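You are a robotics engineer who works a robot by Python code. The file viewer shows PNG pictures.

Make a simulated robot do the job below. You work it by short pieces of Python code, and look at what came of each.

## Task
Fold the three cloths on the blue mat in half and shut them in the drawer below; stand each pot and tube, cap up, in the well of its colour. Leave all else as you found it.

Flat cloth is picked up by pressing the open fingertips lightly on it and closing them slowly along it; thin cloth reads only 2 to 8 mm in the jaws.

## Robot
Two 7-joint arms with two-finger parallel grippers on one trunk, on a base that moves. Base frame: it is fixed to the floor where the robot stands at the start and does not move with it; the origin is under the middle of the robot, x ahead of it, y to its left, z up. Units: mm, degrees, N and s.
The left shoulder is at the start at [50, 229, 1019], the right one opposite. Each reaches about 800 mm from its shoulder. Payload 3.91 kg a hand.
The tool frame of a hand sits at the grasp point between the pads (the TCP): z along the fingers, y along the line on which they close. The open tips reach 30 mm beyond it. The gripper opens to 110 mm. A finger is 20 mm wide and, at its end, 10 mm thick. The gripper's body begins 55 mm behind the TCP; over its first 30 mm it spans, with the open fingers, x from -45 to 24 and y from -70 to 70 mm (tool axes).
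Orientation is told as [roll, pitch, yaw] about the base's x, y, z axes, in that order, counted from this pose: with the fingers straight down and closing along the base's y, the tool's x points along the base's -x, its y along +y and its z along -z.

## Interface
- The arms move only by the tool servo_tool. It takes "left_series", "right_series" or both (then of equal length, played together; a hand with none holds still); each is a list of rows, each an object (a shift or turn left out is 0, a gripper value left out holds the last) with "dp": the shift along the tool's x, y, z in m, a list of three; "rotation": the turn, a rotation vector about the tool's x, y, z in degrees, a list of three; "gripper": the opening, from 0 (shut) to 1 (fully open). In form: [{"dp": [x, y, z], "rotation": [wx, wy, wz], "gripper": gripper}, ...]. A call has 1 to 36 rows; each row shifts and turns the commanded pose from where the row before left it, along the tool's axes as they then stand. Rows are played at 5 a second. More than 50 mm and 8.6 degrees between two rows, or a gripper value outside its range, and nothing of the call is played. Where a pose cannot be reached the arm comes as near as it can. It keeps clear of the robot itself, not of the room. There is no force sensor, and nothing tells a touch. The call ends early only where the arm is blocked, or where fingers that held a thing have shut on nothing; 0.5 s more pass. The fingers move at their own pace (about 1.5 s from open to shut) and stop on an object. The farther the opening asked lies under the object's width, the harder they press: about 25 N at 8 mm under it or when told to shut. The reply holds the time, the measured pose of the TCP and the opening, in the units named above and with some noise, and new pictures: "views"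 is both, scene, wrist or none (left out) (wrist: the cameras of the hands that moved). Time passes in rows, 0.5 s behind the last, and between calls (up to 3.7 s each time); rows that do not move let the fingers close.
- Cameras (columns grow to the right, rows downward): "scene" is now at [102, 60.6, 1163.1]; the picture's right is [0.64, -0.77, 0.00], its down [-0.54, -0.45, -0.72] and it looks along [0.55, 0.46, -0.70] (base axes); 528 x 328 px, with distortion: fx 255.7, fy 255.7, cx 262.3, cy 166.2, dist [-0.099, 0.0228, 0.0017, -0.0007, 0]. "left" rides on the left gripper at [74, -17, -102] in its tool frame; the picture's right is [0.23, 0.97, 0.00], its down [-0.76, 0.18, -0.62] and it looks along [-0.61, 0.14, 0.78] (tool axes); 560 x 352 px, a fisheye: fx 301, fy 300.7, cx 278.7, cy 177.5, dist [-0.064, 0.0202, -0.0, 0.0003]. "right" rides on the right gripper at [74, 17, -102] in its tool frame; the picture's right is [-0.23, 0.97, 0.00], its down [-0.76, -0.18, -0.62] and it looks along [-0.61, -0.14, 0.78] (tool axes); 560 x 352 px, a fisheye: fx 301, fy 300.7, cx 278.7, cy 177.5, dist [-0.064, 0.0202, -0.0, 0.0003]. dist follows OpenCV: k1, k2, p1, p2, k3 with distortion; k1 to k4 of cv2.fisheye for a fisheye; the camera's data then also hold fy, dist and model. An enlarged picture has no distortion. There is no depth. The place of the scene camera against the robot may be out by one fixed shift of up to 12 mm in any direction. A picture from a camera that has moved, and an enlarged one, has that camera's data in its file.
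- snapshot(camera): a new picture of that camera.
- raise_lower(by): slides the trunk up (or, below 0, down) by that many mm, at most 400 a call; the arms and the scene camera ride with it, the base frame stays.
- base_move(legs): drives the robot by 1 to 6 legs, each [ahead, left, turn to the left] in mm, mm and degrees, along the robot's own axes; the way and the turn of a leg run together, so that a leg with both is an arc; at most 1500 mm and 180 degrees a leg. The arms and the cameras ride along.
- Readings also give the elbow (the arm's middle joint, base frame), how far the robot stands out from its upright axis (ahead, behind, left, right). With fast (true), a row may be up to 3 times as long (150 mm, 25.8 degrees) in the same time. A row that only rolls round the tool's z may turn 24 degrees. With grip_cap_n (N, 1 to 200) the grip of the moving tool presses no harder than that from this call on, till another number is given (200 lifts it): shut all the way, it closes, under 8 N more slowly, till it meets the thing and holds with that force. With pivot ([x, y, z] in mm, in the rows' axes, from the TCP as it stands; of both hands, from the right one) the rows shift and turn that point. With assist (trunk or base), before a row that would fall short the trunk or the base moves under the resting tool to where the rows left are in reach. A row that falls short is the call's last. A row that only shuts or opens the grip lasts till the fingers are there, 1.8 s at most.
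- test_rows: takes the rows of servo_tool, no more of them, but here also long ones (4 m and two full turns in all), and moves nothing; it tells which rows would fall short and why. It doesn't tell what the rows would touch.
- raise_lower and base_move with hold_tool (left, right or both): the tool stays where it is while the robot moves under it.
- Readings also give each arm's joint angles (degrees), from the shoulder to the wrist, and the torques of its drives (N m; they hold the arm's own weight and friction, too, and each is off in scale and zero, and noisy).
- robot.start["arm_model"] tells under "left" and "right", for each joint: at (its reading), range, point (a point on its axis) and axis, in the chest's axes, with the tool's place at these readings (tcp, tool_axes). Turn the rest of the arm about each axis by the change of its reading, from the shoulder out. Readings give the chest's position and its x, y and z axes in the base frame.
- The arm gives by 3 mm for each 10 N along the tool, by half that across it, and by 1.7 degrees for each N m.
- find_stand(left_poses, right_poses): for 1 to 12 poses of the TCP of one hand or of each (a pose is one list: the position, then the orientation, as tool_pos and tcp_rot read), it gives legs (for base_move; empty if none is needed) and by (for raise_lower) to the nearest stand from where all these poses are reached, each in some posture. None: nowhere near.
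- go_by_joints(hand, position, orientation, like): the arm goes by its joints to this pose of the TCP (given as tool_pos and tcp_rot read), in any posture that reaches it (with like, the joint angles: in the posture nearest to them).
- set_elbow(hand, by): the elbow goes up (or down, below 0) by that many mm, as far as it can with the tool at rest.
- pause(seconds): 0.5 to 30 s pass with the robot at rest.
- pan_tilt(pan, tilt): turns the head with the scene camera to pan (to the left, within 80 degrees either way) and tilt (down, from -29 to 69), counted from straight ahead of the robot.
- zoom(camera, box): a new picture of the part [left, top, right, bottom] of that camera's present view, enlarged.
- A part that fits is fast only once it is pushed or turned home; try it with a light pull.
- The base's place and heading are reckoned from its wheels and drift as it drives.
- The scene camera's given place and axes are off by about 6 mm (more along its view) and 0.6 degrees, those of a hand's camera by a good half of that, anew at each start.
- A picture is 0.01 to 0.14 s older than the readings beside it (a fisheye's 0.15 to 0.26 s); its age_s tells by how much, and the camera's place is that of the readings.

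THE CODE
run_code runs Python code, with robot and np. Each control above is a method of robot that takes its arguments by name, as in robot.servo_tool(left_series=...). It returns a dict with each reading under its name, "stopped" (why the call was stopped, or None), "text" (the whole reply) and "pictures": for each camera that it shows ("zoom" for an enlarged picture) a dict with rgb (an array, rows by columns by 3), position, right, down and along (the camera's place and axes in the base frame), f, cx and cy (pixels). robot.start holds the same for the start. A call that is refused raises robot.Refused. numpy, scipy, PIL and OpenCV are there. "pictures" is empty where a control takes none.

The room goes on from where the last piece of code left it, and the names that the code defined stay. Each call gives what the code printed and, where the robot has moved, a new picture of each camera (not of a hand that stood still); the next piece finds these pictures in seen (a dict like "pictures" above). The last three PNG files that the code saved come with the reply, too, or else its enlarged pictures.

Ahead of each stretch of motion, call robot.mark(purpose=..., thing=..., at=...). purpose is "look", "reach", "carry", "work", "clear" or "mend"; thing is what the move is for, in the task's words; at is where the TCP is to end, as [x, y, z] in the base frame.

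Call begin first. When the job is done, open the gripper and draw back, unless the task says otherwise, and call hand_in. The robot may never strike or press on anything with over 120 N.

Request:
begin()

```text
The code runs in /workdir/runs/start0.
t: 0.0
left_tool_pos: [289.1, 353.3, 875.7]
left_tcp_rot: [0.2, -0.4, 0.0]
left_width: 110.0
left_joint angles: [19.6, 102.4, -14.4, 134.7, 101.8, -85.5, 40.6]
left_joint torques: [5.35, 9.02, 4.19, -2.26, -0.02, 0.04, 0.18]
left_elbow: [47.8, 533.0, 1084.1]
right_tool_pos: [415.2, 46.4, 920.2]
right_tcp_rot: [-0.3, -0.1, -0.1]
right_width: 110.0
right_joint angles: [93.2, 5.5, -77.2, 87.9, -87.4, 103.5, -96.9]
right_joint torques: [13.77, 0.41, 6.31, 0.81, 0.06, 0.0, -0.04]
right_elbow: [360.0, -239.1, 1041.0]
trunk travel left (down, up): [-239.0, 264.0]
robot x, y, heading: [-2.8, -0.2, 0.2]
stands out: [460.0, 300.0, 600.0, 300.0]
chest position: [-0.1, 0.1, 1019.3]
chest axes: [[1.0, 0.0, 0.0], [0.0, 1.0, 0.0], [0.0, 0.0, 1.0]]
head pan, tilt: [39.8, 44.3]
at 0 s; pictures: scene, right, left
```

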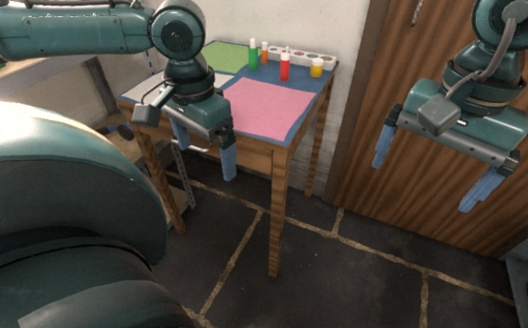

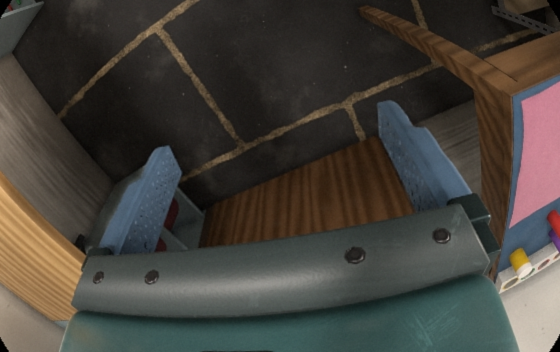

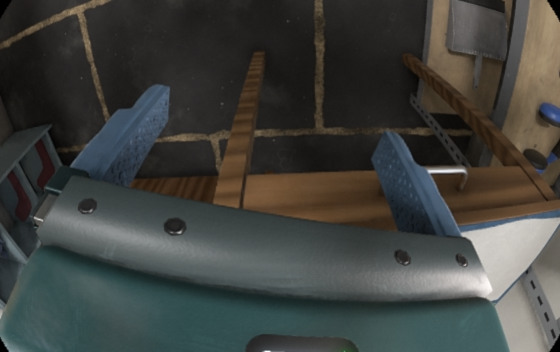

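```python
import json
s=robot.start
print(s.keys())
for k,v in s.items():
    if k not in('pictures','text'): print(k,v)
for k,p in s['pictures'].items():
    print(k,{a:(b if a!='rgb' else b.shape) for a,b in p.items()})
r=robot.zoom(camera='scene',box=[100,20,360,190])
print(r['text'])
print({a:(b if a!='rgb' else b.shape) for a,b in r['pictures']['zoom'].items()})
```

```text
dict_keys(['stopped', 'text', 't', 'left_tool_pos', 'left_tcp_rot', 'left_width', 'left_joint angles', 'left_joint torques', 'left_elbow', 'right_tool_pos', 'right_tcp_rot', 'right_width', 'right_joint angles', 'right_joint torques', 'right_elbow', 'trunk travel left (down, up)', 'robot x, y, heading', 'stands out', 'chest position', 'chest axes', 'head pan, tilt', 'pictures', 'arm_model'])
stopped None
t 0.0
left_tool_pos [289.1, 353.3, 875.7]
left_tcp_rot [0.2, -0.4, 0.0]
left_width 110.0
left_joint angles [19.6, 102.4, -14.4, 134.7, 101.8, -85.5, 40.6]
left_joint torques [5.35, 9.02, 4.19, -2.26, -0.02, 0.04, 0.18]
left_elbow [47.8, 533.0, 1084.1]
right_tool_pos [415.2, 46.4, 920.2]
right_tcp_rot [-0.3, -0.1, -0.1]
right_width 110.0
right_joint angles [93.2, 5.5, -77.2, 87.9, -87.4, 103.5, -96.9]
right_joint torques [13.77, 0.41, 6.31, 0.81, 0.06, 0.0, -0.04]
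right_elbow [360.0, -239.1, 1041.0]
trunk travel left (down, up) [-239.0, 264.0]
robot x, y, heading [-2.8, -0.2, 0.2]
stands out [460.0, 300.0, 600.0, 300.0]
chest position [-0.1, 0.1, 1019.3]
chest axes [[1.0, 0.0, 0.0], [0.0, 1.0, 0.0], [0.0, 0.0, 1.0]]
head pan, tilt [39.8, 44.3]
arm_model {'left': {'at': [19.57, 102.39, -14.42, 134.69, 101.82, -85.53, 40.6], 'range': [[-66.0, 170.0], [-23.0, 147.0], [-147.0, 147.0], [2.0, 144.0], [-164.0, 164.0], [-115.0, 115.0], [-172.0, 172.0]], 'point': [[50.0, 164.6, 0.0], [50.0, 229.0, 0.0], [43.3, 319.8, 18.8], [47.6, 532.9, 64.6], [133.2, 485.2, 61.6], [287.7, 352.8, 46.4], [288.1, 352.9, -8.5]], 'axis': [[0.0, -1.0, 0.0], [0.9422, 0.0, 0.335], [0.0719, -0.9767, -0.2021], [0.0823, 0.2078, -0.9747], [-0.7572, 0.649, 0.0744], [-0.6511, -0.7589, -0.0066], [-0.007, -0.0027, 1.0]], 'slides': [False, False, False, False, False, False, False], 'tcp': [289.0, 353.3, -143.5], 'tool_axes': [[-1.0, 0.0006, -0.007], [0.0006, 1.0, 0.0027], [0.007, 0.0027, -1.0]]}, 'right': {'at': [93.17, 5.52, -77.2, 87.85, -87.36, 103.53, -96.88], 'range': [[-66.0, 170.0], [-23.0, 147.0], [-147.0, 147.0], [2.0, 144.0], [-164.0, 164.0], [-115.0, 115.0], [-172.0, 172.0]], 'point': [[50.0, -164.6, 0.0], [50.0, -229.0, 0.0], [142.4, -237.9, 5.1], [359.7, -239.4, 21.6], [390.9, -149.3, 44.4], [415.1, 47.8, 91.0], [415.2, 47.5, 36.0]], 'axis': [[0.0, -1.0, 0.0], [0.0552, 0.0, -0.9985], [0.9938, -0.0962, 0.055], [-0.0751, -0.2205, 0.9725], [0.1186, 0.9663, 0.2283], [-0.9925, 0.1222, -0.0017], [0.0009, -0.006, -1.0]], 'slides': [False, False, False, False, False, False, False], 'tcp': [415.3, 46.7, -99.0], 'tool_axes': [[-1.0, 0.0026, -0.001], [0.0026, 1.0, -0.006], [0.0009, -0.006, -1.0]]}}
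scene {'position': array([ 102. ,   60.6, 1163.1]), 'right': array([ 0.6399, -0.7684,  0.    ]), 'down': array([-0.5366, -0.4469, -0.7158]), 'along': array([ 0.5501,  0.4581, -0.6983]), 'f': 255.7, 'cx': 262.3, 'cy': 166.2, 'fy': 255.7, 'dist': array([-0.099 ,  0.0228,  0.0017, -0.0007,  0.    ]), 'model': 'radial', 'age_s': 0.042, 'rgb': (328, 528, 3)}
right {'position': array([ 341.1,   65.7, 1021.6]), 'right': array([ 0.2305,  0.973 , -0.0061]), 'down': array([ 0.7602, -0.1762,  0.6254]), 'along': array([ 0.6075, -0.1488, -0.7802]), 'f': 301.0, 'cx': 278.7, 'cy': 177.5, 'fy': 300.7, 'dist': array([-0.064 ,  0.0202, -0.    ,  0.0003]), 'model': 'fisheye', 'age_s': 0.155, 'rgb': (352, 560, 3)}
left {'position': array([213. , 336. , 976.3]), 'right': array([-2.259e-01,  9.742e-01,  4.000e-04]), 'down': array([0.7573, 0.1753, 0.6291]), 'along': array([ 0.6127,  0.1424, -0.7773]), 'f': 301.0, 'cx': 278.7, 'cy': 177.5, 'fy': 300.7, 'dist': array([-0.064 ,  0.0202, -0.    ,  0.0003]), 'model': 'fisheye', 'age_s': 0.226, 'rgb': (352, 560, 3)}
1.81 times; it has an f, cx and cy of its own
{'position': array([ 102. ,   60.6, 1163.1]), 'right': array([ 0.6399, -0.7684,  0.    ]), 'down': array([-0.5366, -0.4469, -0.7158]), 'along': array([ 0.5501,  0.4581, -0.6983]), 'f': 461.8, 'cx': 328.3, 'cy': 283.9, 'age_s': 0.042, 'rgb': (328, 528, 3)}
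at 0 s; pictures: 002_zoom.png
```

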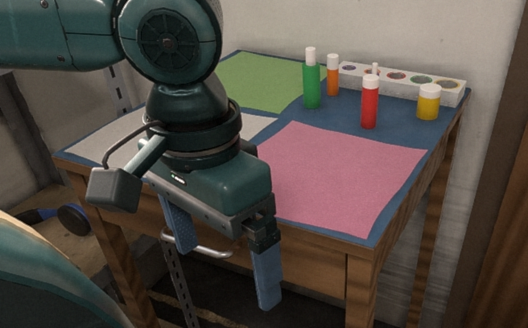

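```python
import cv2
from PIL import Image
from scipy.spatial.transform import Rotation as Rot
np.set_printoptions(precision=1,suppress=True,linewidth=160)
def ray(p,u,v):
    f=p['f']; fy=p.get('fy',f)
    K=np.array([[f,0,p['cx']],[0,fy,p['cy']],[0,0,1.]])
    pt=np.array([[[u,v]]],float)
    if p.get('dist') is not None and p.get('model')=='fisheye':
        x,y=(u-p['cx'])/f,(v-p['cy'])/fy
        td=np.hypot(x,y); k=p['dist']; th=td
        for _ in range(30):
            th=td/(1+k[0]*th**2+k[1]*th**4+k[2]*th**6+k[3]*th**8)
        s=np.sin(th)/max(td,1e-9)
        d=x*s*np.array(p['right'])+y*s*np.array(p['down'])+np.cos(th)*np.array(p['along'])
        return np.array(p['position'],float),d/np.linalg.norm(d)
    elif p.get('dist') is not None:
        x,y=cv2.undistortPointsIter(pt,K,np.array(p['dist'],float),None,None,(3,100,1e-9))[0,0]
    else:
        x,y=(u-p['cx'])/f,(v-p['cy'])/fy
    d=x*np.array(p['right'])+y*np.array(p['down'])+np.array(p['along'])
    return np.array(p['position'],float),d/np.linalg.norm(d)
def onz(p,u,v,z):
    o,d=ray(p,u,v); return o+d*(z-o[2])/d[2]
def onplane(p,u,v,p0,n):
    o,d=ray(p,u,v); n=np.array(n,float); return o+d*((np.array(p0)-o)@n)/(d@n)
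def proj(p,P):
    q=np.array(P,float)-np.array(p['position']); x,y,z=q@p['right'],q@p['down'],q@p['along']
    f=p['f']; fy=p.get('fy',f)
    if p.get('dist') is not None and p.get('model')=='fisheye':
        r=np.hypot(x,y); th=np.arctan2(r,z); k=p['dist']
        td=th*(1+k[0]*th**2+k[1]*th**4+k[2]*th**6+k[3]*th**8)
        return np.array([p['cx']+f*td*x/max(r,1e-9),p['cy']+fy*td*y/max(r,1e-9)])
    x/=z;y/=z
    if p.get('dist') is not None:
        k1,k2,p1,p2,k3=p['dist']; r2=x*x+y*y; c=1+k1*r2+k2*r2*r2+k3*r2**3
        x,y=x*c+2*p1*x*y+p2*(r2+2*x*x),y*c+p1*(r2+2*y*y)+2*p2*x*y
    return np.array([p['cx']+f*x,p['cy']+fy*y])
def tri(obs):
    A=np.zeros((3,3));b=np.zeros(3);rs=[]
    for p,u,v in obs:
        o,d=ray(p,u,v);M=np.eye(3)-np.outer(d,d);A+=M;b+=M@o;rs.append((o,M))
    X=np.linalg.solve(A,b)
    return X,[round(float(np.linalg.norm(M@(X-o))),1) for o,M in rs]
def up(p,name,s=3,box=None):
    im=Image.fromarray(np.asarray(p['rgb']).astype(np.uint8))
    if box: im=im.crop(box)
    im.resize((im.width*s,im.height*s),Image.BICUBIC).save(name)
S0=s['pictures']['scene'];L0=s['pictures']['left'];R0=s['pictures']['right']
print(onz(S0,273,277,0),onz(S0,309,197,0),onz(S0,181,233,0))
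print(onz(L0,258,54,0),onz(L0,408,57,0),onz(R0,364,10,0))
print(tri([(S0,288,147),(R0,512,95)]))
print(tri([(S0,316,68),(R0,519,260)]))
up(S0,'a.png');up(L0,'b.png');up(R0,'c.png')
```

```text
[493.4 322.7   0. ] [995.1 450.4   0. ] [365.8 830.4   0. ]
[486.  329.5   0. ] [346.7 835.5   0. ] [495.8 318.5   0. ]
(array([474.9, 294.2, 788.7]), [6.8, 6.8])
(array([871.6, 465.3, 790. ]), [13.9, 13.9])
at 0 s; pictures: a.png, b.png, c.png
```

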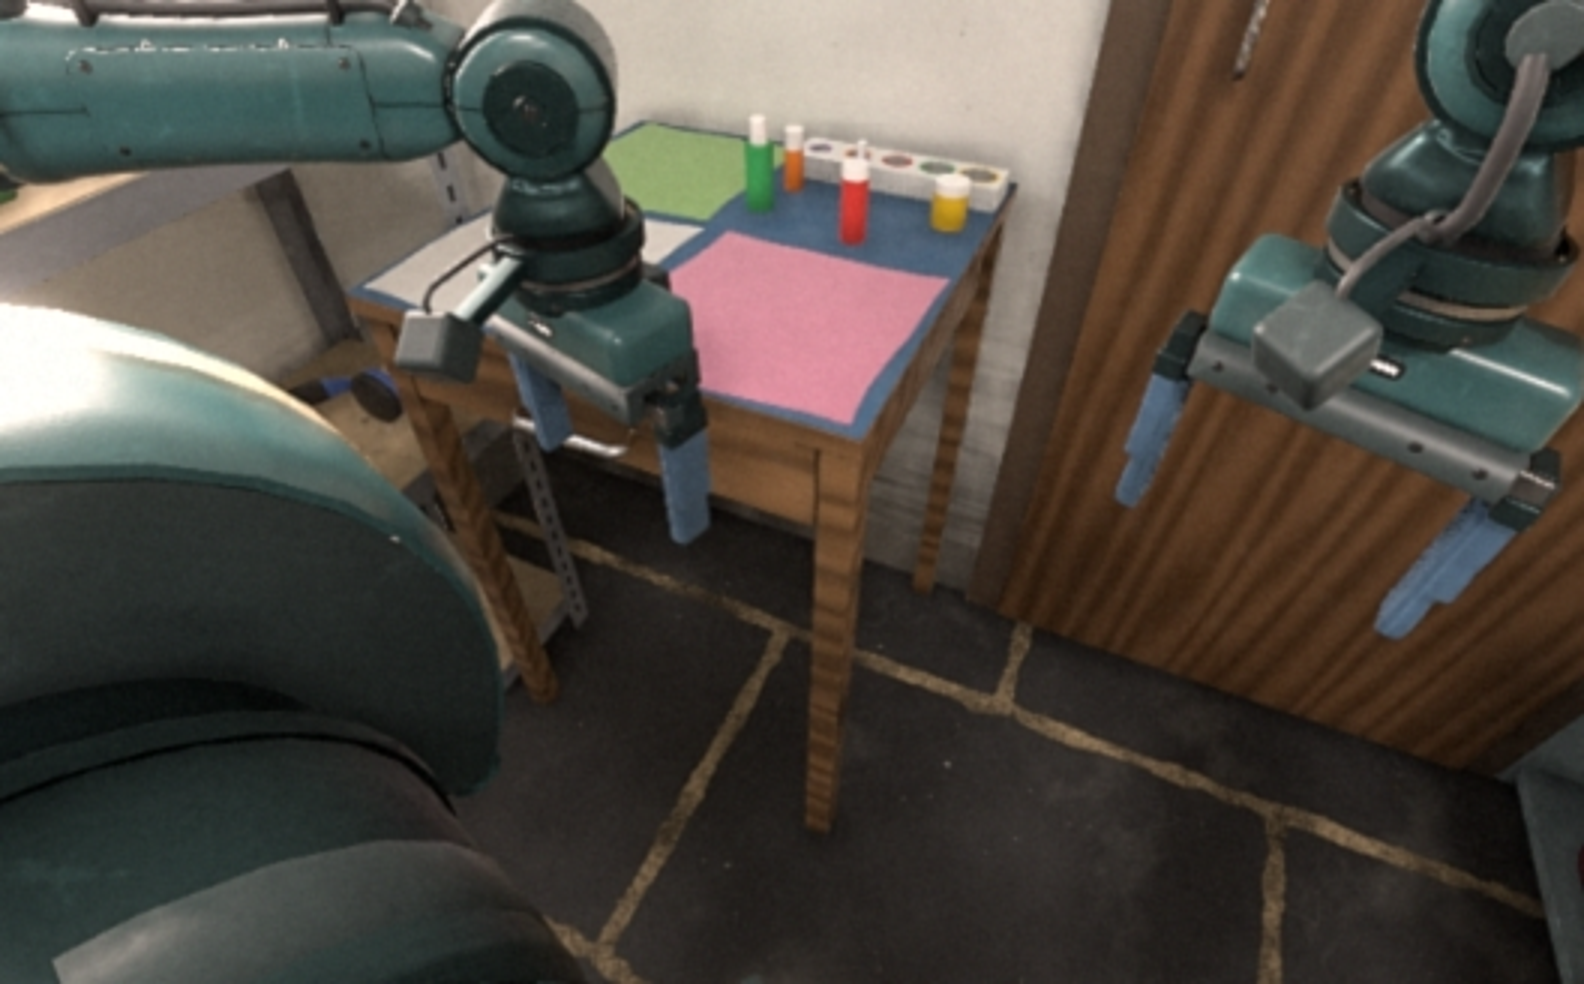

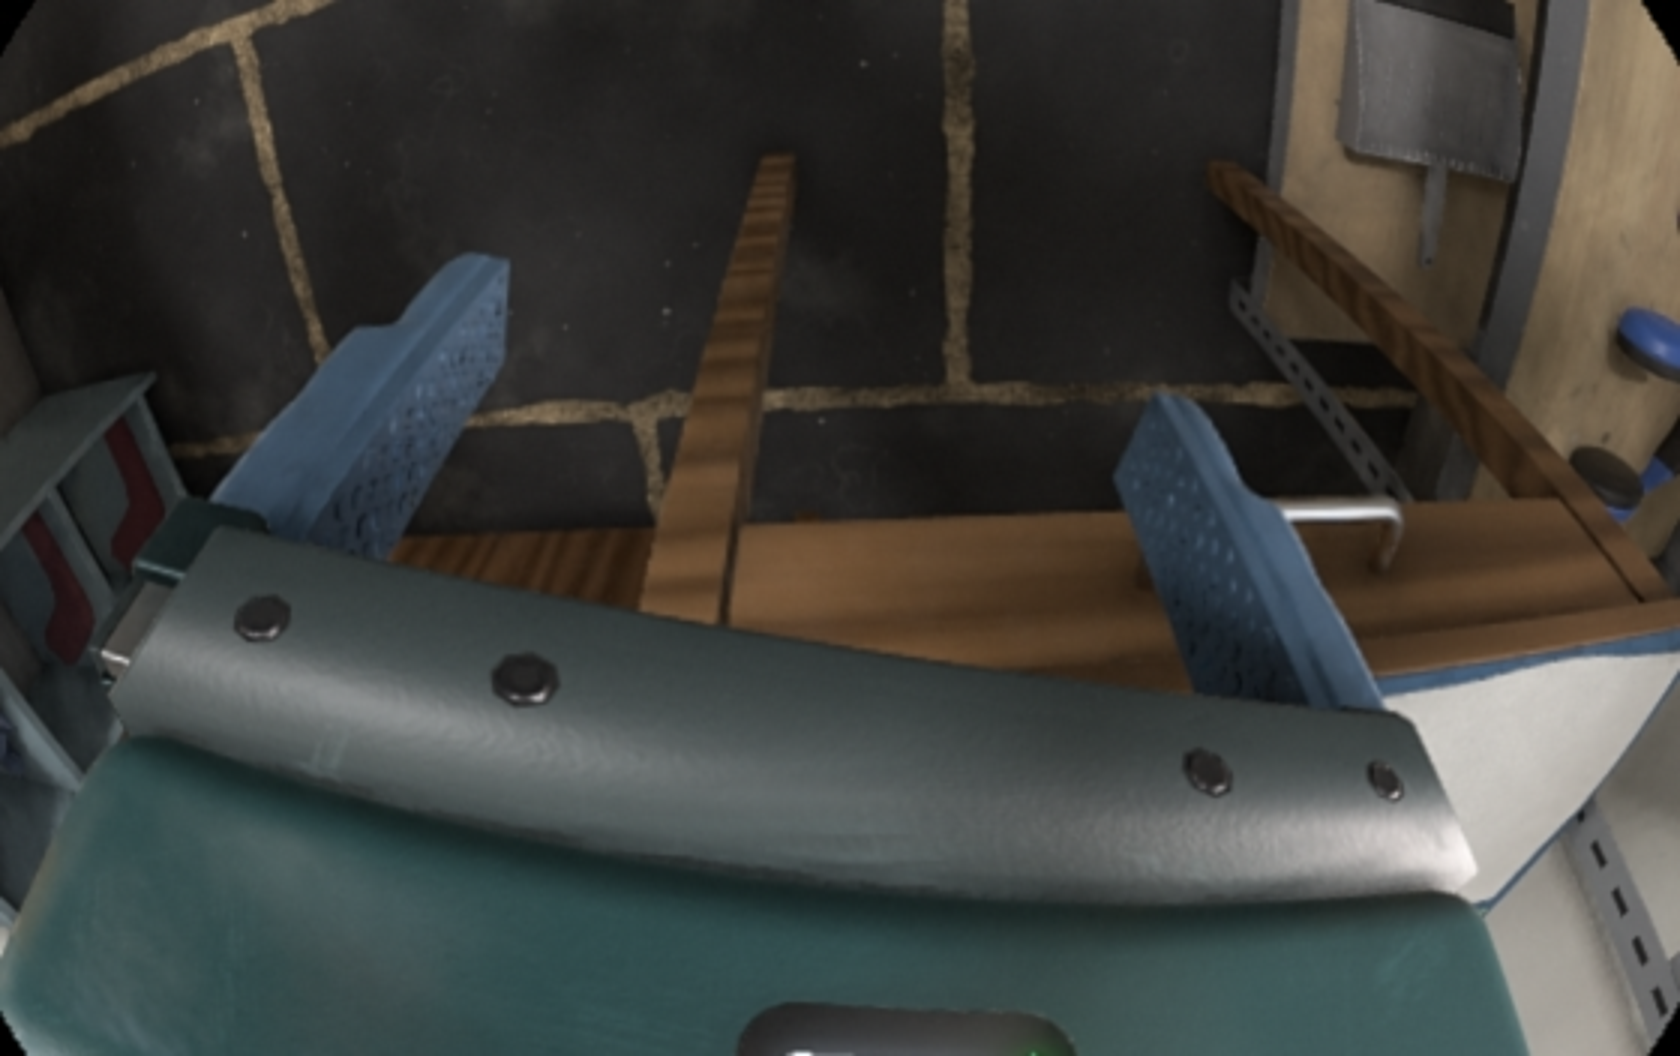

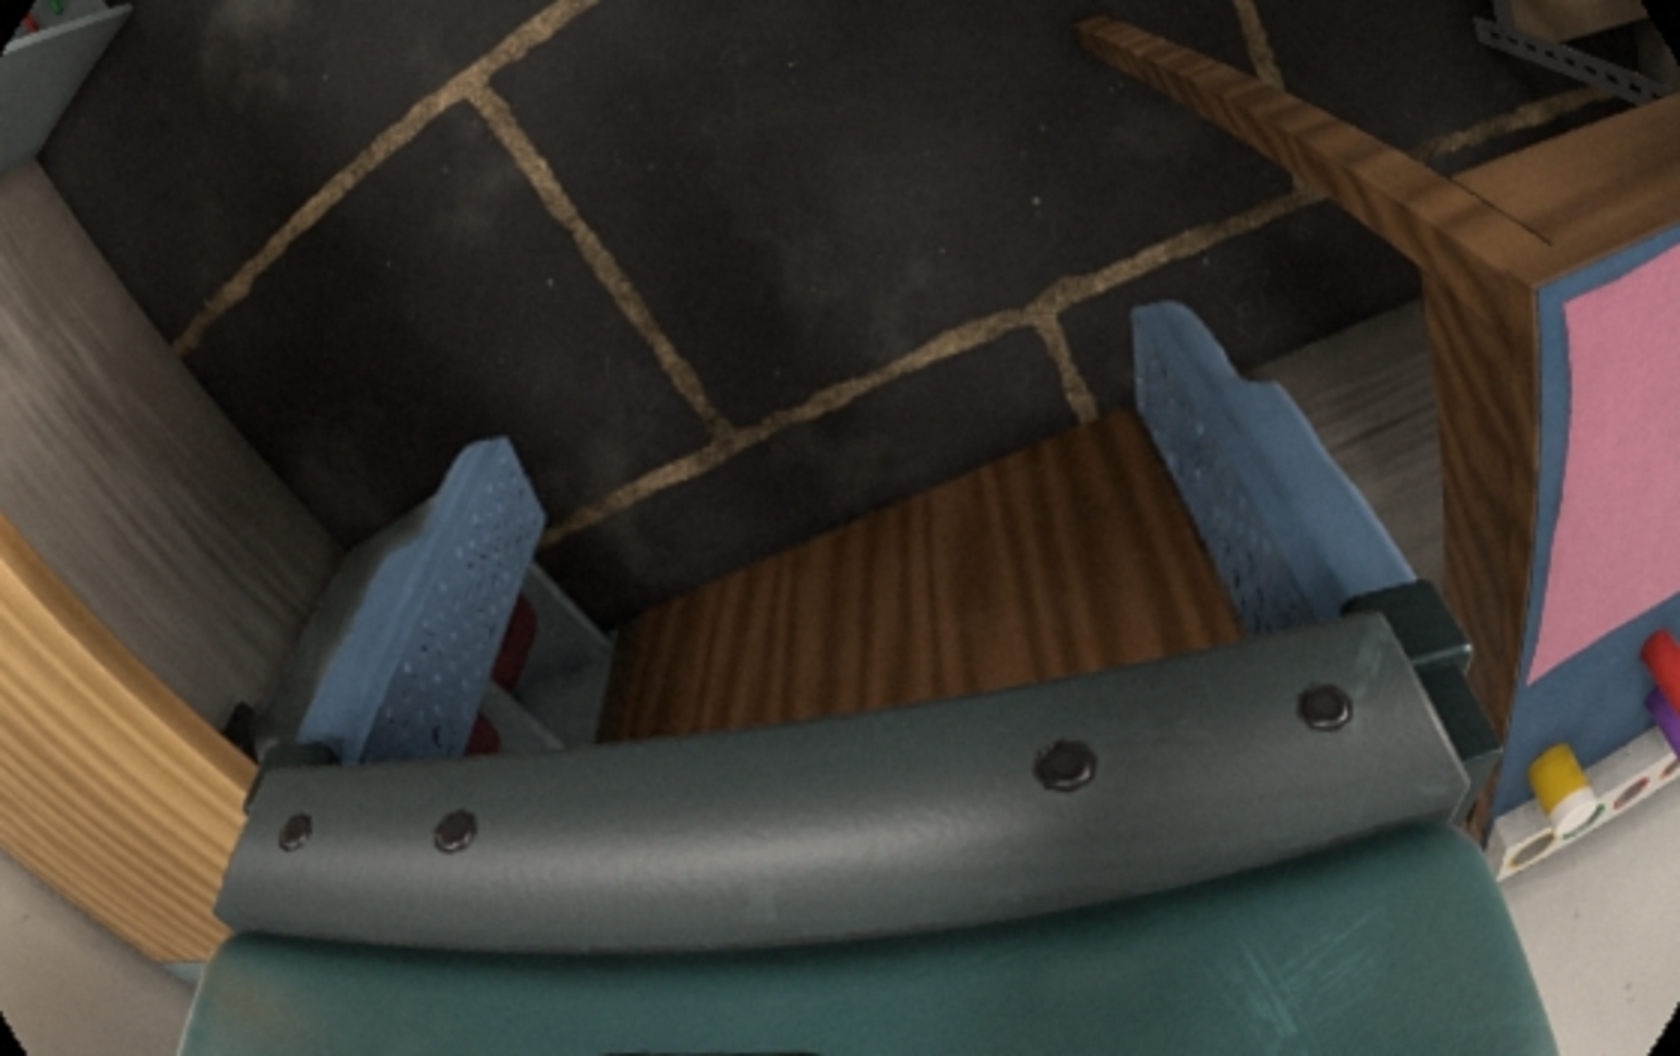

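```python
for z in (760,775,790):
    print(z,[onz(S0,u/3,v/3,z) for u,v in [(862,437),(352,291),(1016,185),(645,122)]])
robot.mark(purpose='look',thing='room in front of the table with the blue mat',at=[289,353,876])
r=robot.pan_tilt(pan=78,tilt=25)
S1=r['pictures']['scene'];up(S1,'a.png',2)
```

```text
760 [array([514.8, 324. , 760. ]), array([365.5, 902.7, 760. ]), array([1088.8,  476.8,  760. ]), array([ 941., 1056.,  760.])]
775 [array([499.4, 314.2, 775. ]), array([355.7, 871.4, 775. ]), array([1052.1,  461.3,  775. ]), array([ 909.8, 1018.9,  775. ])]
790 [array([484.1, 304.4, 790. ]), array([345.9, 840. , 790. ]), array([1015.4,  445.8,  790. ]), array([878.5, 981.9, 790. ])]
at 1 s; pictures: scene, a.png
```

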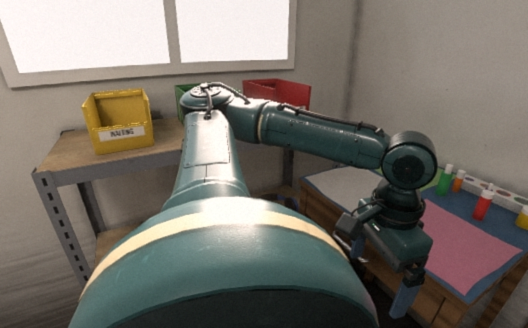

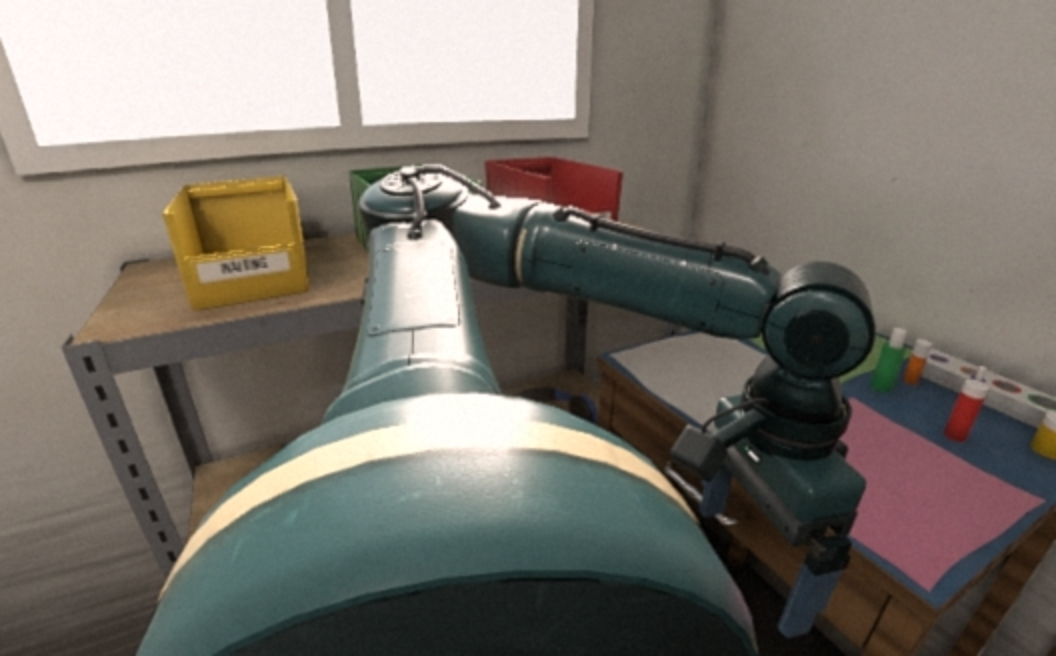

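```python
O=np.array([484,304.,0]);th=np.radians(14.6)
U=np.array([np.cos(th),np.sin(th),0]);V=np.array([-np.sin(th),np.cos(th),0]);Z=np.array([0,0,1.])
def T(P): P=np.array(P,float)-O; return np.array([P@U,P@V,P[2]])
def B(q): return O+q[0]*U+q[1]*V+q[2]*Z
print('post foot',T(onz(S0,580/3,628/3,0)),T(onz(L0,1240/3,285/3,0)))
print('shelf low edge',T(onz(L0,1262/3,250/3,100)),T(onz(L0,1285/3,20/3,100)))
for vv in (600,640,680):
    print(vv,'top corner',T(onplane(S1,66/2,345/2,B([0,vv,0]),V)),T(onplane(S1,360/2,303/2,B([0,vv,0]),V)),'post',T(onplane(S1,172/2,565/2,B([0,vv,0]),V)),
     'bin',T(onplane(S1,620/2,175/2,B([0,vv+30,0]),V)),T(onplane(S1,300/2,240/2,B([0,vv+30,0]),V)))
    print('   S0 edge',T(onplane(S0,300/3,168/3,B([0,vv,0]),V)),T(onplane(S0,0,228/3,B([0,vv,0]),V)),T(onplane(S0,445/3,170/3,B([0,vv,0]),V)))
print('robot',T([-2.8,-.2,0]))
for nm,pts in dict(pink=[(853,423),(948,280),(728,232)],grey=[(363,287),(703,228)],green=[(708,219),(645,125)],tubes=[(760,208),(794,189),(853,240),(948,228)],rack=[(996,210),(808,178)]).items():
    print(nm,[T(onz(S0,u/3,v/3,788)) for u,v in pts])
z=robot.zoom(camera='scene',box=[420,150,528,240])
```

```text
post foot [171.2 570.4   0. ] [150.2 595.1   0. ]
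shelf low edge [ 63.3 564.9 100. ] [-205.9  556.6  100. ]
600 top corner [-722.   600.   950.2] [-378.5  600.   938. ] post [-710.4  600.   582.4] bin [  70.4  630.  1078. ] [-440.5  630.  1028.4]
   S0 edge [ 28.  600.  901.9] [-219.4  600.   949.7] [201.6 600.  835.8]
640 top corner [-736.9  640.   935.7] [-373.2  640.   922.8] post [-724.6  640.   546.4] bin [ 100.6  670.  1071.3] [-438.9  670.  1018.9]
   S0 edge [ 52.8 640.  887.7] [-207.9  640.   938.1] [235.8 640.  818.1]
680 top corner [-751.8  680.   921.3] [-368.   680.   907.6] post [-738.8  680.   510.3] bin [ 130.8  710.  1064.6] [-437.4  710.  1009.4]
   S0 edge [ 77.6 680.  873.6] [-196.5  680.   926.6] [270.1 680.  800.3]
robot [-547.8 -171.7    0. ]
pink [array([ 15.5,  13.7, 788. ]), array([272.2,  11.8, 788. ]), array([273.5, 264.3, 788. ])]
grey [array([ 14.5, 552.7, 788. ]), array([271. , 294.9, 788. ])]
green [array([294.2, 301.6, 788. ]), array([546.2, 552.6, 788. ])]
tubes [array([346.4, 261.2, 788. ]), array([415.3, 249. , 788. ]), array([314.1, 131.3, 788. ]), array([390.9,  46.1, 788. ])]
rack [array([466.1,   8.7, 788. ]), array([455.4, 247.9, 788. ])]
at 1 s; pictures: 005_zoom.png
```

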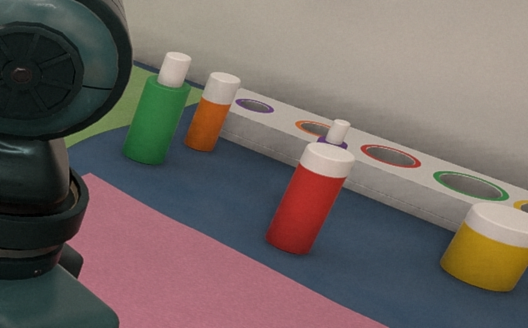

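```python
robot.mark(purpose='look',thing='floor between the base and the table',at=[289,353,876])
r=robot.pan_tilt(pan=15,tilt=69)
S2=r['pictures']['scene'];up(S2,'a.png',2)
print({a:b for a,b in S2.items() if a!='rgb'})
```

```text
{'position': array([  89.6,   16.2, 1129.1]), 'right': array([ 0.3, -1. ,  0. ]), 'down': array([-0.9, -0.2, -0.4]), 'along': array([ 0.4,  0.1, -0.9]), 'f': 255.7, 'cx': 262.3, 'cy': 166.2, 'fy': 255.7, 'dist': array([-0.1,  0. ,  0. , -0. ,  0. ]), 'model': 'radial', 'age_s': 0.041}
at 3 s; pictures: scene, a.png
```

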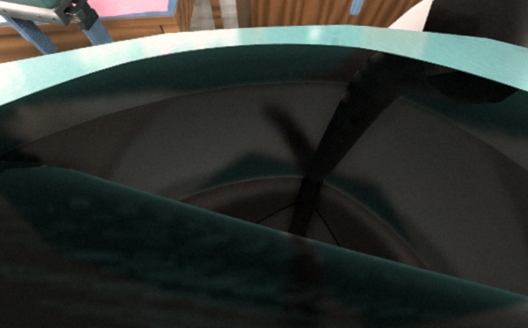

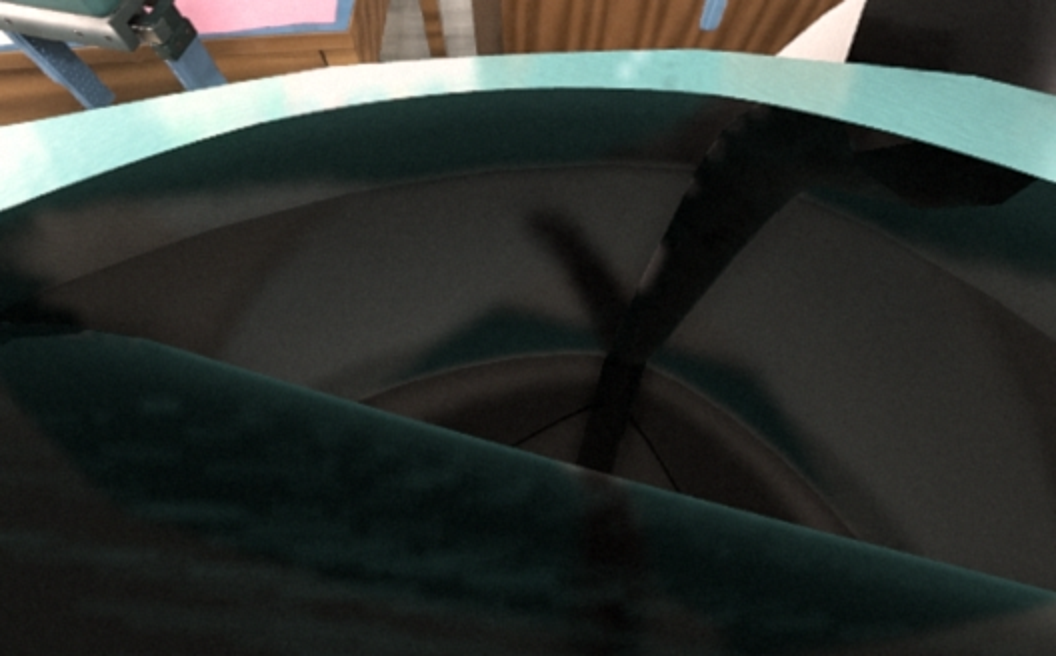

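```python
r=robot.pan_tilt(pan=0,tilt=48)
S3=r['pictures']['scene'];up(S3,'a.png',2)
print({a:b for a,b in S3.items() if a!='rgb'})
```

```text
{'position': array([ 120.1,    0.1, 1157.2]), 'right': array([ 0., -1.,  0.]), 'down': array([-0.7, -0. , -0.7]), 'along': array([ 0.7,  0. , -0.7]), 'f': 255.7, 'cx': 262.3, 'cy': 166.2, 'fy': 255.7, 'dist': array([-0.1,  0. ,  0. , -0. ,  0. ]), 'model': 'radial', 'age_s': 0.046}
at 4 s; pictures: scene, a.png
```

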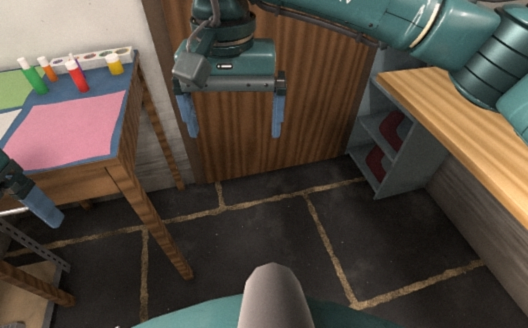

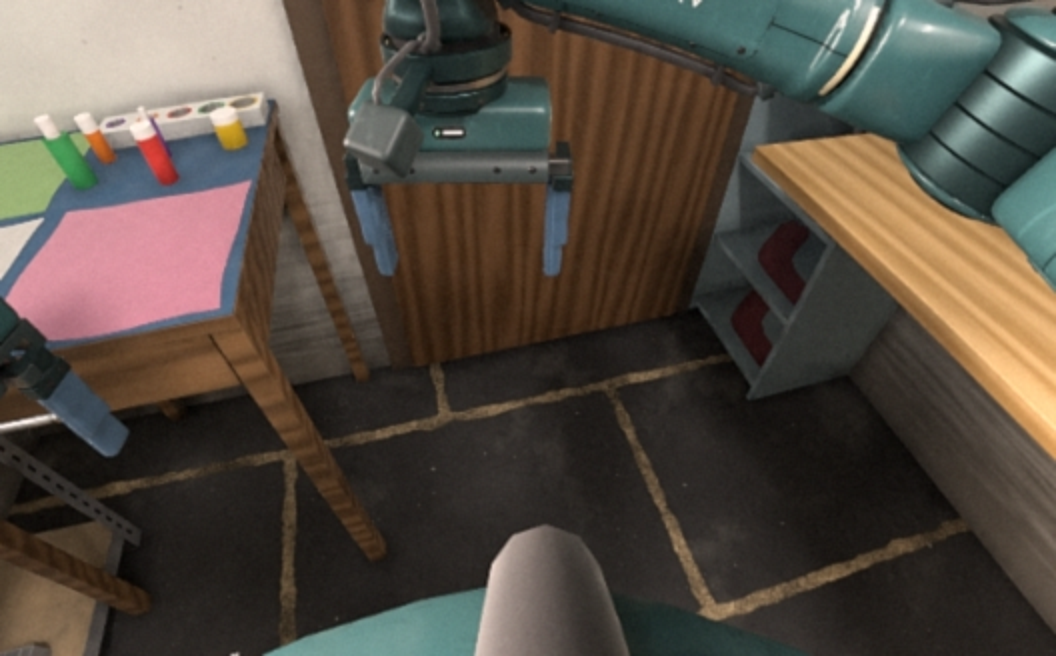

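```python
for nm,(u,v) in dict(shelf_front=(750,398),shelf_back=(695,305),door_l=(410,366),wall_r=(850,375),wall_r2=(1056,615),legFR=(375,555),legBR=(362,378),legFL=(145,600),post=(136,541),spot=(235,655)).items():
    print(nm,T(onz(S3,u/2,v/2,0)))
for z in (800,900): print('bench',z,T(onz(S3,757/2,146/2,z)),T(onz(S3,1056/2,435/2,z)))
print('tri corner',[ (T(a),b) for a,b in [tri([(S0,853/3,423/3),(S3,220/2,306/2),(R0,1565/3,302/3)]),tri([(S0,948/3,280/3),(S3,251/2,182/2),(R0,1528/3,686/3)])]])
AM=s['arm_model']
def fk(h,q):
    m=AM[h];Rr=np.eye(3);t=np.zeros(3);pts=[]
    for i in range(7):
        a=np.array(m['axis'][i]);a=a/np.linalg.norm(a);p=np.array(m['point'][i])
        pts.append(Rr@p+t)
        Ri=Rot.from_rotvec(a*np.radians(q[i]-m['at'][i])).as_matrix()
        t=t+Rr@(p-Ri@p);Rr=Rr@Ri
    return Rr@np.array(m['tcp'])+t,Rr@np.array(m['tool_axes']).T,np.array(pts)
for h in('left','right'):
    p,Rm,pts=fk(h,[0]*7);print(h,p,'\n',Rm,'\n',pts)
```

```text
shelf_front [  186.6 -1011.1     0. ]
shelf_back [  559.2 -1030.5     0. ]
door_l [ 538.9 -111.7    0. ]
wall_r [  178.4 -1351.7     0. ]
wall_r2 [ -512.2 -1382.8     0. ]
legFR [19.8 25.3  0. ]
legBR [529.5  26.8   0. ]
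legFL [ 32.6 530.7   0. ]
post [176.2 579.7   0. ]
spot [-120.2  322.6   -0. ]
bench 800 [ 157.  -710.4  800. ] [-347.3 -699.9  800. ]
bench 900 [  -7.  -568.2  900. ] [-370.1 -560.6  900. ]
tri corner [(array([ -0.3,   7.6, 794.1]), [5.7, 4.4, 9.8]), (array([270.4,  12.6, 780.5]), [7.5, 3.6, 10.9])]
left [  50.1  229.  -800. ] 
 [[-1.  0.  0.]
 [ 0.  1.  0.]
 [-0.  0. -1.]] 
 [[  50.   164.6    0. ]
 [  50.   229.     0. ]
 [  50.   229.   -93. ]
 [  70.   229.  -310.1]
 [  50.1  229.  -406. ]
 [  50.1  229.  -610.1]
 [  50.2  229.  -665. ]]
right [  49.9 -228.9 -799.9] 
 [[-1.  0.  0.]
 [ 0.  1. -0.]
 [-0. -0. -1.]] 
 [[  50.  -164.6    0. ]
 [  50.  -229.     0. ]
 [  50.  -229.   -93. ]
 [  69.9 -229.  -310. ]
 [  49.9 -229.  -406. ]
 [  49.9 -229.  -609.9]
 [  49.9 -228.9 -664.9]]
at 4 s; pictures: none, as the robot has not moved
```

```python
from scipy.optimize import least_squares
RD=np.diag([-1.,1,-1])
def Rm_(rpy): return Rot.from_euler('xyz',rpy,degrees=True).as_matrix()@RD
def rpy_(Rm): return Rot.from_matrix(Rm@RD).as_euler('xyz',degrees=True)
def Rz(a): return Rot.from_euler('z',a,degrees=True).as_matrix()
def Rax(ax,a): ax=np.array(ax,float);return Rot.from_rotvec(ax/np.linalg.norm(ax)*np.radians(a)).as_matrix()
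def ik(h,p,Rm,q0,elb=None,w=0.02):
    lo,hi=np.array(AM[h]['range']).T
    def f(q):
        pp,RR,pts=fk(h,q)
        e=[pp-p,300*Rot.from_matrix(RR@Rm.T).as_rotvec(),(q-q0)*0.005]
        if elb is not None: e.append(w*(pts[3]-elb))
        return np.concatenate(e)
    r=least_squares(f,np.clip(q0,lo+1,hi-1),bounds=(lo,hi),max_nfev=60)
    pp,RR,pts=fk(h,r.x)
    return r.x,np.linalg.norm(r.fun[:6]),pts
def study(st,h,pT,RT,q0,elbT=None):
    # st: u,v,heading rel. table, chest z ; all in table frame
    c=np.array([st[0],st[1],st[3]]);Rc=Rz(st[2])
    q,e,pts=ik(h,Rc.T@(np.array(pT)-c),Rc.T@RT,np.array(q0,float),None if elbT is None else Rc.T@(np.array(elbT)-c))
    return q,e,pts@Rc.T+c
qL=np.array(s['left_joint angles']);qR=np.array(s['right_joint angles'])
# handle position
print('handle',[ (T(a),b) for a,b in [tri([(S0,520/3,424/3),(L0,1398/3,512/3)])]],T(onplane(S0,618/3,452/3,B([-30,0,0]),U)),T(onplane(S0,520/3,424/3,B([-30,0,0]),U)))
print('panel',T(onplane(S0,820/3,450/3,B([0,0,0]),U)),T(onplane(S0,813/3,527/3,B([0,0,0]),U)),T(onplane(S3,210/2,335/2,B([0,0,0]),U)),T(onplane(S3,243/2,385/2,B([0,0,0]),U)))
st=(-390,130,15,1120)
Y90=Rm_([0,0,90])
for nm,h,p in [('pinkL','left',(143,230,818)),('pinkR','right',(143,50,818)),('greyL','left',(143,503,818)),('greyR','right',(143,343,818)),('layL','left',(-140,330,720)),('layR','right',(-140,150,720)),('liftL','left',(100,230,950))]:
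    q,e,pts=study(st,h,p,Y90,qL if h=='left' else qR)
    print(nm,q,round(e,1),'elbow',pts[3],'sh-wr',round(np.linalg.norm(pts[5]-pts[1])))
```

```text
handle [(array([-42.7, 328.1, 719. ]), [9.7, 9.7])] [-30.  214.9 719.9] [-30.  328.  713.9]
panel [ -0.   34.3 764.6] [ -0.   38.1 674.1] [ -0.   36.8 760.4] [ -0.   37.3 669.9]
pinkL [-66.  147.   52.7 107.7 102.1 -46.  140.7] 205.0 elbow [-199.3  579.1 1218.3] sh-wr 392
pinkR [ 112.5   26.7 -147.   106.8  -95.9   40.8 -172. ] 79.3 elbow [   8.8 -134.  1212.6] sh-wr 396
greyL [-66.  147.   36.4  83.9 118.5 -47.7 107.4] 95.7 elbow [-200.6  582.3 1213.7] sh-wr 481
greyR [  91.6   -3.4 -115.9   68.6  -90.    62.6 -172. ] 94.7 elbow [   6.1   36.8 1119.9] sh-wr 526
layL [  12.7   29.9  -48.5  120.7   30.2 -104.1  131.9] 0.0 elbow [-366.2  520.   853.5] sh-wr 337
layR [  70.4   19.7 -117.   119.6 -124.2   72.4 -145. ] 0.0 elbow [   8.3  -91.  1011.4] sh-wr 341
liftL [-66.  147.   68.1 106.8 106.2 -63.5 143.3] 141.4 elbow [-199.3  576.9 1223.1] sh-wr 396
at 4 s; pictures: none, as the robot has not moved
```

```python
def axes0(h):
    m=AM[h];Rr=np.eye(3);ax=[]
    for i in range(7):
        a=np.array(m['axis'][i]);a=a/np.linalg.norm(a);ax.append(np.round(Rr@a))
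        Rr=Rr@Rot.from_rotvec(a*np.radians(-m['at'][i])).as_matrix()
    return np.array(ax)
AX={h:axes0(h) for h in('left','right')};print(AX)
def allik(h,p,Rm,step=5):
    sg=1 if h=='left' else -1;ax=AX[h];S=np.array([50,229.*sg,0]);W=p-Rm[:,2]*190;d=W-S;D=np.linalg.norm(d)
    a=np.array([20,0,-310.]);b=np.array([-20,0,-300.]);la,lb=np.linalg.norm(a),np.linalg.norm(b)
    if D>la+lb: return []
    qs=np.linspace(2,144,285);Ds=[np.linalg.norm(a+Rax(ax[3],x)@b) for x in qs] if h not in _DS else _DS[h];_DS[h]=Ds
    Ds=np.array(Ds);i0=int(np.argmax(Ds))
    if D<Ds[-1] or D>Ds[i0]: return []
    q4=np.interp(-D,-Ds[i0:],qs[i0:]);R4=Rax(ax[3],q4);w0=a+R4@b
    n0=w0/np.linalg.norm(w0);e0=a-n0*(a@n0);e0/=np.linalg.norm(e0);F0=np.c_[n0,e0,np.cross(n0,e0)]
    n=d/D;dn=-Z-n*(-Z@n);dn/=np.linalg.norm(dn);out=np.cross(n,dn)*sg
    lo,hi=np.array(AM[h]['range']).T;res=[]
    for sw in range(-60,241,step):
        e=dn*np.cos(np.radians(sw))+out*np.sin(np.radians(sw));R3=np.c_[n,e,np.cross(n,e)]@F0.T
        y,x,z=Rot.from_matrix(R3).as_euler('YXZ',degrees=True)
        for (y_,x_,z_) in ((y,x,z),(y+180,180-x,z+180)):
            q123=np.array([y_*ax[0][1],x_*ax[1][0],z_*ax[2][2]]);q123=(q123+180)%360-180
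            if (q123<lo[:3]).any() or (q123>hi[:3]).any(): continue
            Rw=(R3@R4).T@Rm@RD
            k=int(np.argmax(abs(ax[5])));A,Bb,C=Rot.from_matrix(Rw).as_euler('Z'+'XY'[k]+'Z',degrees=True)
            for (A_,B_,C_) in ((A,Bb,C),(A+180,-Bb,C+180)):
                q=np.r_[q123,q4,A_*ax[4][2],B_*ax[5][k],C_*ax[6][2]];q=(q+180)%360-180
                if (q>=lo).all() and (q<=hi).all(): res.append((sw,q,S+R3@a))
    return res
_DS={}
import warnings;warnings.filterwarnings('ignore')
def show(st,h,pT,RT,nm='',br=None):
    c=np.array([st[0],st[1],st[3]],float);Rc=Rz(st[2])
    res=allik(h,Rc.T@(np.array(pT)-c),Rc.T@RT,15)
    br=(-1 if h=='left' else 1) if br is None else br
    res=[r for r in res if r[1][5]*br>0]
    print(nm,h,'sw',[r[0] for r in res])
    for r in res:
        if r[0] in(45,90,135): print('     ',r[0],np.round(r[1]),np.round(Rc@r[2]+c))
for h,q in(('left',qL),('right',qR)):
    p,Rm,pts=fk(h,q);print([(r[0],np.round(r[1]).tolist()) for r in allik(h,p,Rm) if np.linalg.norm(r[2]-pts[3])<20])
for yaw in(90,-90):
  print('yaw',yaw)
  for nm,h,p in [('pink','left',(143,230,818)),('pink','right',(143,50,818)),('grey','left',(143,503,818)),('grey','right',(143,343,818)),('lay','left',(-140,330,720)),('lay','right',(-140,150,720))]:
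    show(st,h,p,Rm_([0,0,yaw]),nm)
```

```text
{'left': array([[ 0., -1.,  0.],
       [ 1.,  0.,  0.],
       [-0.,  0.,  1.],
       [ 0., -1., -0.],
       [-0., -0.,  1.],
       [ 0., -1., -0.],
       [-0., -0.,  1.]]), 'right': array([[ 0., -1.,  0.],
       [-1.,  0.,  0.],
       [-0., -0., -1.],
       [ 0., -1., -0.],
       [ 0.,  0., -1.],
       [ 0., -1.,  0.],
       [ 0., -0., -1.]])}
[(95, [24.0, 99.0, -17.0, 135.0, 101.0, -89.0, 41.0]), (95, [24.0, 99.0, -17.0, 135.0, -79.0, 89.0, -139.0]), (100, [18.0, 104.0, -14.0, 135.0, 102.0, -84.0, 40.0]), (100, [18.0, 104.0, -14.0, 135.0, -78.0, 84.0, -140.0])]
[(80, [92.0, 5.0, -75.0, 88.0, 91.0, -105.0, 83.0]), (80, [92.0, 5.0, -75.0, 88.0, -89.0, 105.0, -97.0]), (85, [95.0, 6.0, -79.0, 88.0, 94.0, -102.0, 83.0]), (85, [95.0, 6.0, -79.0, 88.0, -86.0, 102.0, -97.0])]
yaw 90
pink left sw [15, 30, 45, 60, 75, 90, 105, 120, 135]
      45 [ 62.  -9. -56.  49.  44. -97. 121.] [-120.  374.  988.]
      90 [ 80.  -4. -95.  49.  85. -80. 129.] [ -98.  401. 1063.]
      135 [  96.  -12. -135.   49.  128.  -62.  124.] [ -91.  367. 1138.]
pink right sw [45, 60, 75, 90, 105, 120, 135]
      45 [  42.   28.  -37.   90. -134.  109.  139.] [ -56. -159.  924.]
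      90 [  76.   43.  -91.   90. -100.   80.  154.] [  -5. -206. 1062.]
      135 [ 110.   28. -144.   90.  -66.   48.  150.] [  11. -139. 1201.]
grey left sw [-60, -45, -30, -15, 0, 15, 30, 45, 60, 75, 90, 105, 120, 135, 225, 240]
      45 [ 61.  16. -43.  49.  44. -96.  93.] [-157.  505.  989.]
      90 [ 79.  23. -90.  49.  85. -80. 101.] [-150.  539. 1063.]
      135 [  96.   16. -137.   49.  128.  -62.   95.] [-128.  512. 1137.]
grey right sw [45, 60, 75, 90, 105, 120]
      45 [  72.  -22.  -54.   17. -136.   86.  141.] [ -56.  120. 1045.]
      90 [ 79. -21. -96.  17. -92.  80. 144.] [ -48.  117. 1063.]
lay left sw [-30, -15, 0, 15, 30, 45, 60, 75, 90]
      45 [  18.   33.  -55.  121.   34. -101.  137.] [-352.  540.  868.]
      90 [  65.   40. -108.  121.   55.  -73.  165.] [-230.  599. 1009.]
lay right sw [-30, 60, 75, 90, 105, 120, 135]
      90 [  70.   20. -117.  120. -124.   73. -145.] [   8.  -92. 1010.]
      135 [  99.   -5. -145.  120. -116.   38. -122.] [   3.   41. 1151.]
yaw -90
pink left sw [15, 30, 45, 60, 75, 90, 105, 120, 135]
      45 [ 62.  -9. -56.  49.  44. -97. -59.] [-120.  374.  988.]
      90 [ 80.  -4. -95.  49.  85. -80. -51.] [ -98.  401. 1063.]
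      135 [  96.  -12. -135.   49.  128.  -62.  -56.] [ -91.  367. 1138.]
pink right sw [45, 60, 75, 90, 105, 120, 135]
      45 [  42.   28.  -37.   90. -134.  109.  -41.] [ -56. -159.  924.]
      90 [  76.   43.  -91.   90. -100.   80.  -26.] [  -5. -206. 1062.]
      135 [ 110.   28. -144.   90.  -66.   48.  -30.] [  11. -139. 1201.]
grey left sw [-60, -45, -30, -15, 0, 15, 30, 45, 60, 75, 90, 105, 120, 135, 225, 240]
      45 [ 61.  16. -43.  49.  44. -96. -87.] [-157.  505.  989.]
      90 [ 79.  23. -90.  49.  85. -80. -79.] [-150.  539. 1063.]
      135 [  96.   16. -137.   49.  128.  -62.  -85.] [-128.  512. 1137.]
grey right sw [45, 60, 75, 90, 105, 120]
      45 [  72.  -22.  -54.   17. -136.   86.  -39.] [ -56.  120. 1045.]
      90 [ 79. -21. -96.  17. -92.  80. -36.] [ -48.  117. 1063.]
lay left sw [-30, -15, 0, 15, 30, 45, 60, 75, 90, 105, 120]
      45 [  18.   33.  -55.  121.   34. -101.  -43.] [-352.  540.  868.]
      90 [  65.   40. -108.  121.   55.  -73.  -15.] [-230.  599. 1009.]
lay right sw [-30, 30, 45, 60, 75, 90, 105, 120, 135]
      45 [  29.   24.  -76.  120. -145.  101.    7.] [-114. -147.  868.]
      90 [  70.   20. -117.  120. -124.   73.   35.] [   8.  -92. 1010.]
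      135 [  99.   -5. -145.  120. -116.   38.   58.] [   3.   41. 1151.]
at 4 s; pictures: none, as the robot has not moved
```

```python
from scipy.spatial.transform import Slerp
from scipy.interpolate import PchipInterpolator
last=r; CMD={}; LOG=[]
def pose(h,r=None):
    r=r or last; return np.array(r[h+'_tool_pos'],float),Rm_(r[h+'_tcp_rot'])
def sync(*hs):
    for h in hs or('left','right'): CMD[h]=pose(h)
def RTb(): return np.c_[U,V,Z]
def ori(yaw=0,lean_u=0,lean_v=0):
    # table frame: yaw of the hand, then wrist leaned toward +u / +v by so many degrees
    return Rax([1,0,0],-lean_v)@Rax([0,1,0],lean_u)@Rm_([0,0,yaw])
def tipTCP(tip,RT): return np.array(tip,float)-30*RT[:,2]
def rep(r=None):
    r=r or last
    print('t',r['t'],'stopped',r['stopped'],'| base',r['robot x, y, heading'],'chest z',r['chest position'][2],'out',r['stands out'])
    for h in('left','right'):
        p,Rm=pose(h,r);RT=RTb().T@Rm
        e=(p-CMD[h][0]) if h in CMD else 0*p
        print(' ',h,'T',T(p),'tip',T(p+30*Rm[:,2]),'rpyT',rpy_(RT),'w',r[h+'_width'],'err',RTb().T@e,'elbowT',T(r[h+'_elbow']),'q',np.round(r[h+'_joint angles']))
def sample(h,wps,n,ease=True):
    # wps: list of (posT,RT); smooth path from the commanded pose
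    p0,R0_=CMD[h];P=[p0]+[B(w[0]) for w in wps];RR=[R0_]+[RTb()@w[1] for w in wps]
    d=[max(np.linalg.norm(P[i+1]-P[i]),5.5*np.degrees(Rot.from_matrix(RR[i].T@RR[i+1]).magnitude()),1e-3) for i in range(len(wps))]
    return P,RR,np.array(d)
def plan(L=None,R=None,speed=40,n=None,gL=None,gR=None,ease=True):
    W={h:w for h,w in(('left',L),('right',R)) if w};S={h:sample(h,w,0) for h,w in W.items()}
    ds=[v[2] for v in S.values()]
    same=len(set(len(d) for d in ds))==1
    dm=np.max(ds,axis=0) if same else None
    tot=dm.sum() if same else max(d.sum() for d in ds)
    if n is None: n=int(np.ceil(tot/speed))+(2 if ease else 0)
    w=np.ones(n)
    if ease and n>=4: w[0]=w[-1]=.35;w[1]=w[-2]=.75
    tt=np.cumsum(w)/w.sum();out={};end={}
    for h,(P,RR,d) in S.items():
        d=dm if same else d
        k=np.r_[0,np.cumsum(d)]/d.sum();k[-1]=1;tt=np.clip(tt,0,1)
        ps=PchipInterpolator(k,np.array(P))(tt) if len(P)>2 else P[0]+np.outer(tt,P[1]-P[0])
        Rs=Slerp(k,Rot.from_matrix(np.array(RR)))(tt).as_matrix()
        p,Rm=CMD[h];rows=[];g=gL if h=='left' else gR
        for i in range(n):
            row={'dp':(Rm.T@(ps[i]-p)/1000).tolist(),'rotation':np.degrees(Rot.from_matrix(Rm.T@Rs[i]).as_rotvec()).tolist()}
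            if g is not None:
                gi=g[min(i,len(g)-1)] if np.ndim(g) else (g if i==0 else None)
                if gi is not None: row['gripper']=float(np.clip(gi/110,0,1))
            rows.append(row);p,Rm=ps[i],Rs[i]
        out[h+'_series']=rows;end[h]=(p,Rm)
    return out,end
def go(L=None,R=None,views=None,test=False,kw={},**k):
    global last
    out,end=plan(L,R,**k)
    if test:
        t=robot.test_rows(**out);print(t['text']);return t
    r=robot.servo_tool(**out,**({'views':views} if views else {}),**kw)
    last=r;CMD.update(end);LOG.append(r)
    if r['stopped']: print('STOPPED',r['text']);sync(*end.keys())
    rep();return r
def cur(h):
    p,Rm=CMD[h];return T(p),RTb().T@Rm
sync();rep()
# left hand: robot frame (450,215), yaw -105 to the robot; right hand turns likewise
tL=(T([450,225,885]),RTb().T@Rm_([0,0,-105]));tR=(T([420,20,915]),RTb().T@Rm_([0,0,-105]))
t=go(L=[tL],R=[tR],test=True);print(t.keys())
```

```text
t 4.4 stopped None | base [-2.8, -0.2, 0.2] chest z 1019.3 out [460.0, 300.0, 600.0, 300.0]
  left T [-176.2   96.8  875.6] tip [-176.    96.9  845.6] rpyT [  0.2  -0.4 -14.6] w 110.0 err [0. 0. 0.] elbowT [-364.4  331.6 1084.1] q [ 20. 102. -14. 135. 102. -86.  41.]
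  right T [-131.5 -231.9  920.2] tip [-131.5 -232.1  890.2] rpyT [ -0.3  -0.1 -14.7] w 110.0 err [0. 0. 0.] elbowT [-256.9 -494.3 1041. ] q [ 93.   6. -77.  88. -87. 104. -97.]
every row is in reach
dict_keys(['stopped', 'text', 'every row is in reach', 'pictures'])
at 4 s; pictures: scene
```

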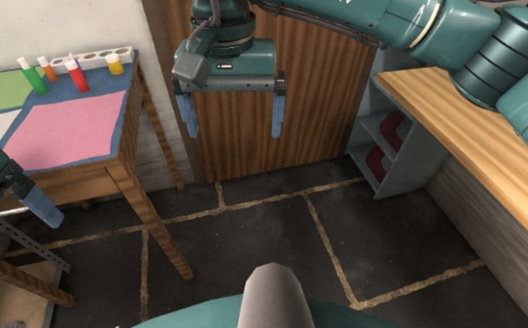

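```python
def basepose():
    x,y,a=last['robot x, y, heading'];return np.array([x,y,0]),a
def leg_to(u,v,hd):
    p,a=basepose();d=Rz(a).T@(B([u,v,0])-p);return [float(d[0]),float(d[1]),float(np.degrees(th)+hd-a)]
robot.mark(purpose='reach',thing='drawer below the blue mat',at=B([-140,435,995]).tolist())
last=robot.raise_lower(by=110);sync()
go(L=[(T([450,225,995]),tL[1])],gL=44,speed=42)
print(leg_to(-520,100,15))
```

```text
t 9.8 stopped None | base [-2.8, -0.2, 0.2] chest z 1128.3 out [510.0, 300.0, 500.0, 300.0]
  left T [-52.9 -68.5 996.2] tip [-52.8 -68.3 966.2] rpyT [   0.     0.4 -119.5] w 43.9 err [-0.1 -0.6  1.2] elbowT [-203.   176.9 1272.9] q [-50. 138.  48. 105. 116. -72. -57.]
  right T [-130.9 -231.5 1030.2] tip [-130.9 -231.7 1000.2] rpyT [ -0.3  -0.1 -14.7] w 110.0 err [0.2 0.  1. ] elbowT [-256.7 -494.2 1151. ] q [ 93.   6. -77.  88. -87. 104. -97.]
[-40.67334209505029, 270.03847238770754, 29.400000000000002]
at 10 s; pictures: scene, right, left
```

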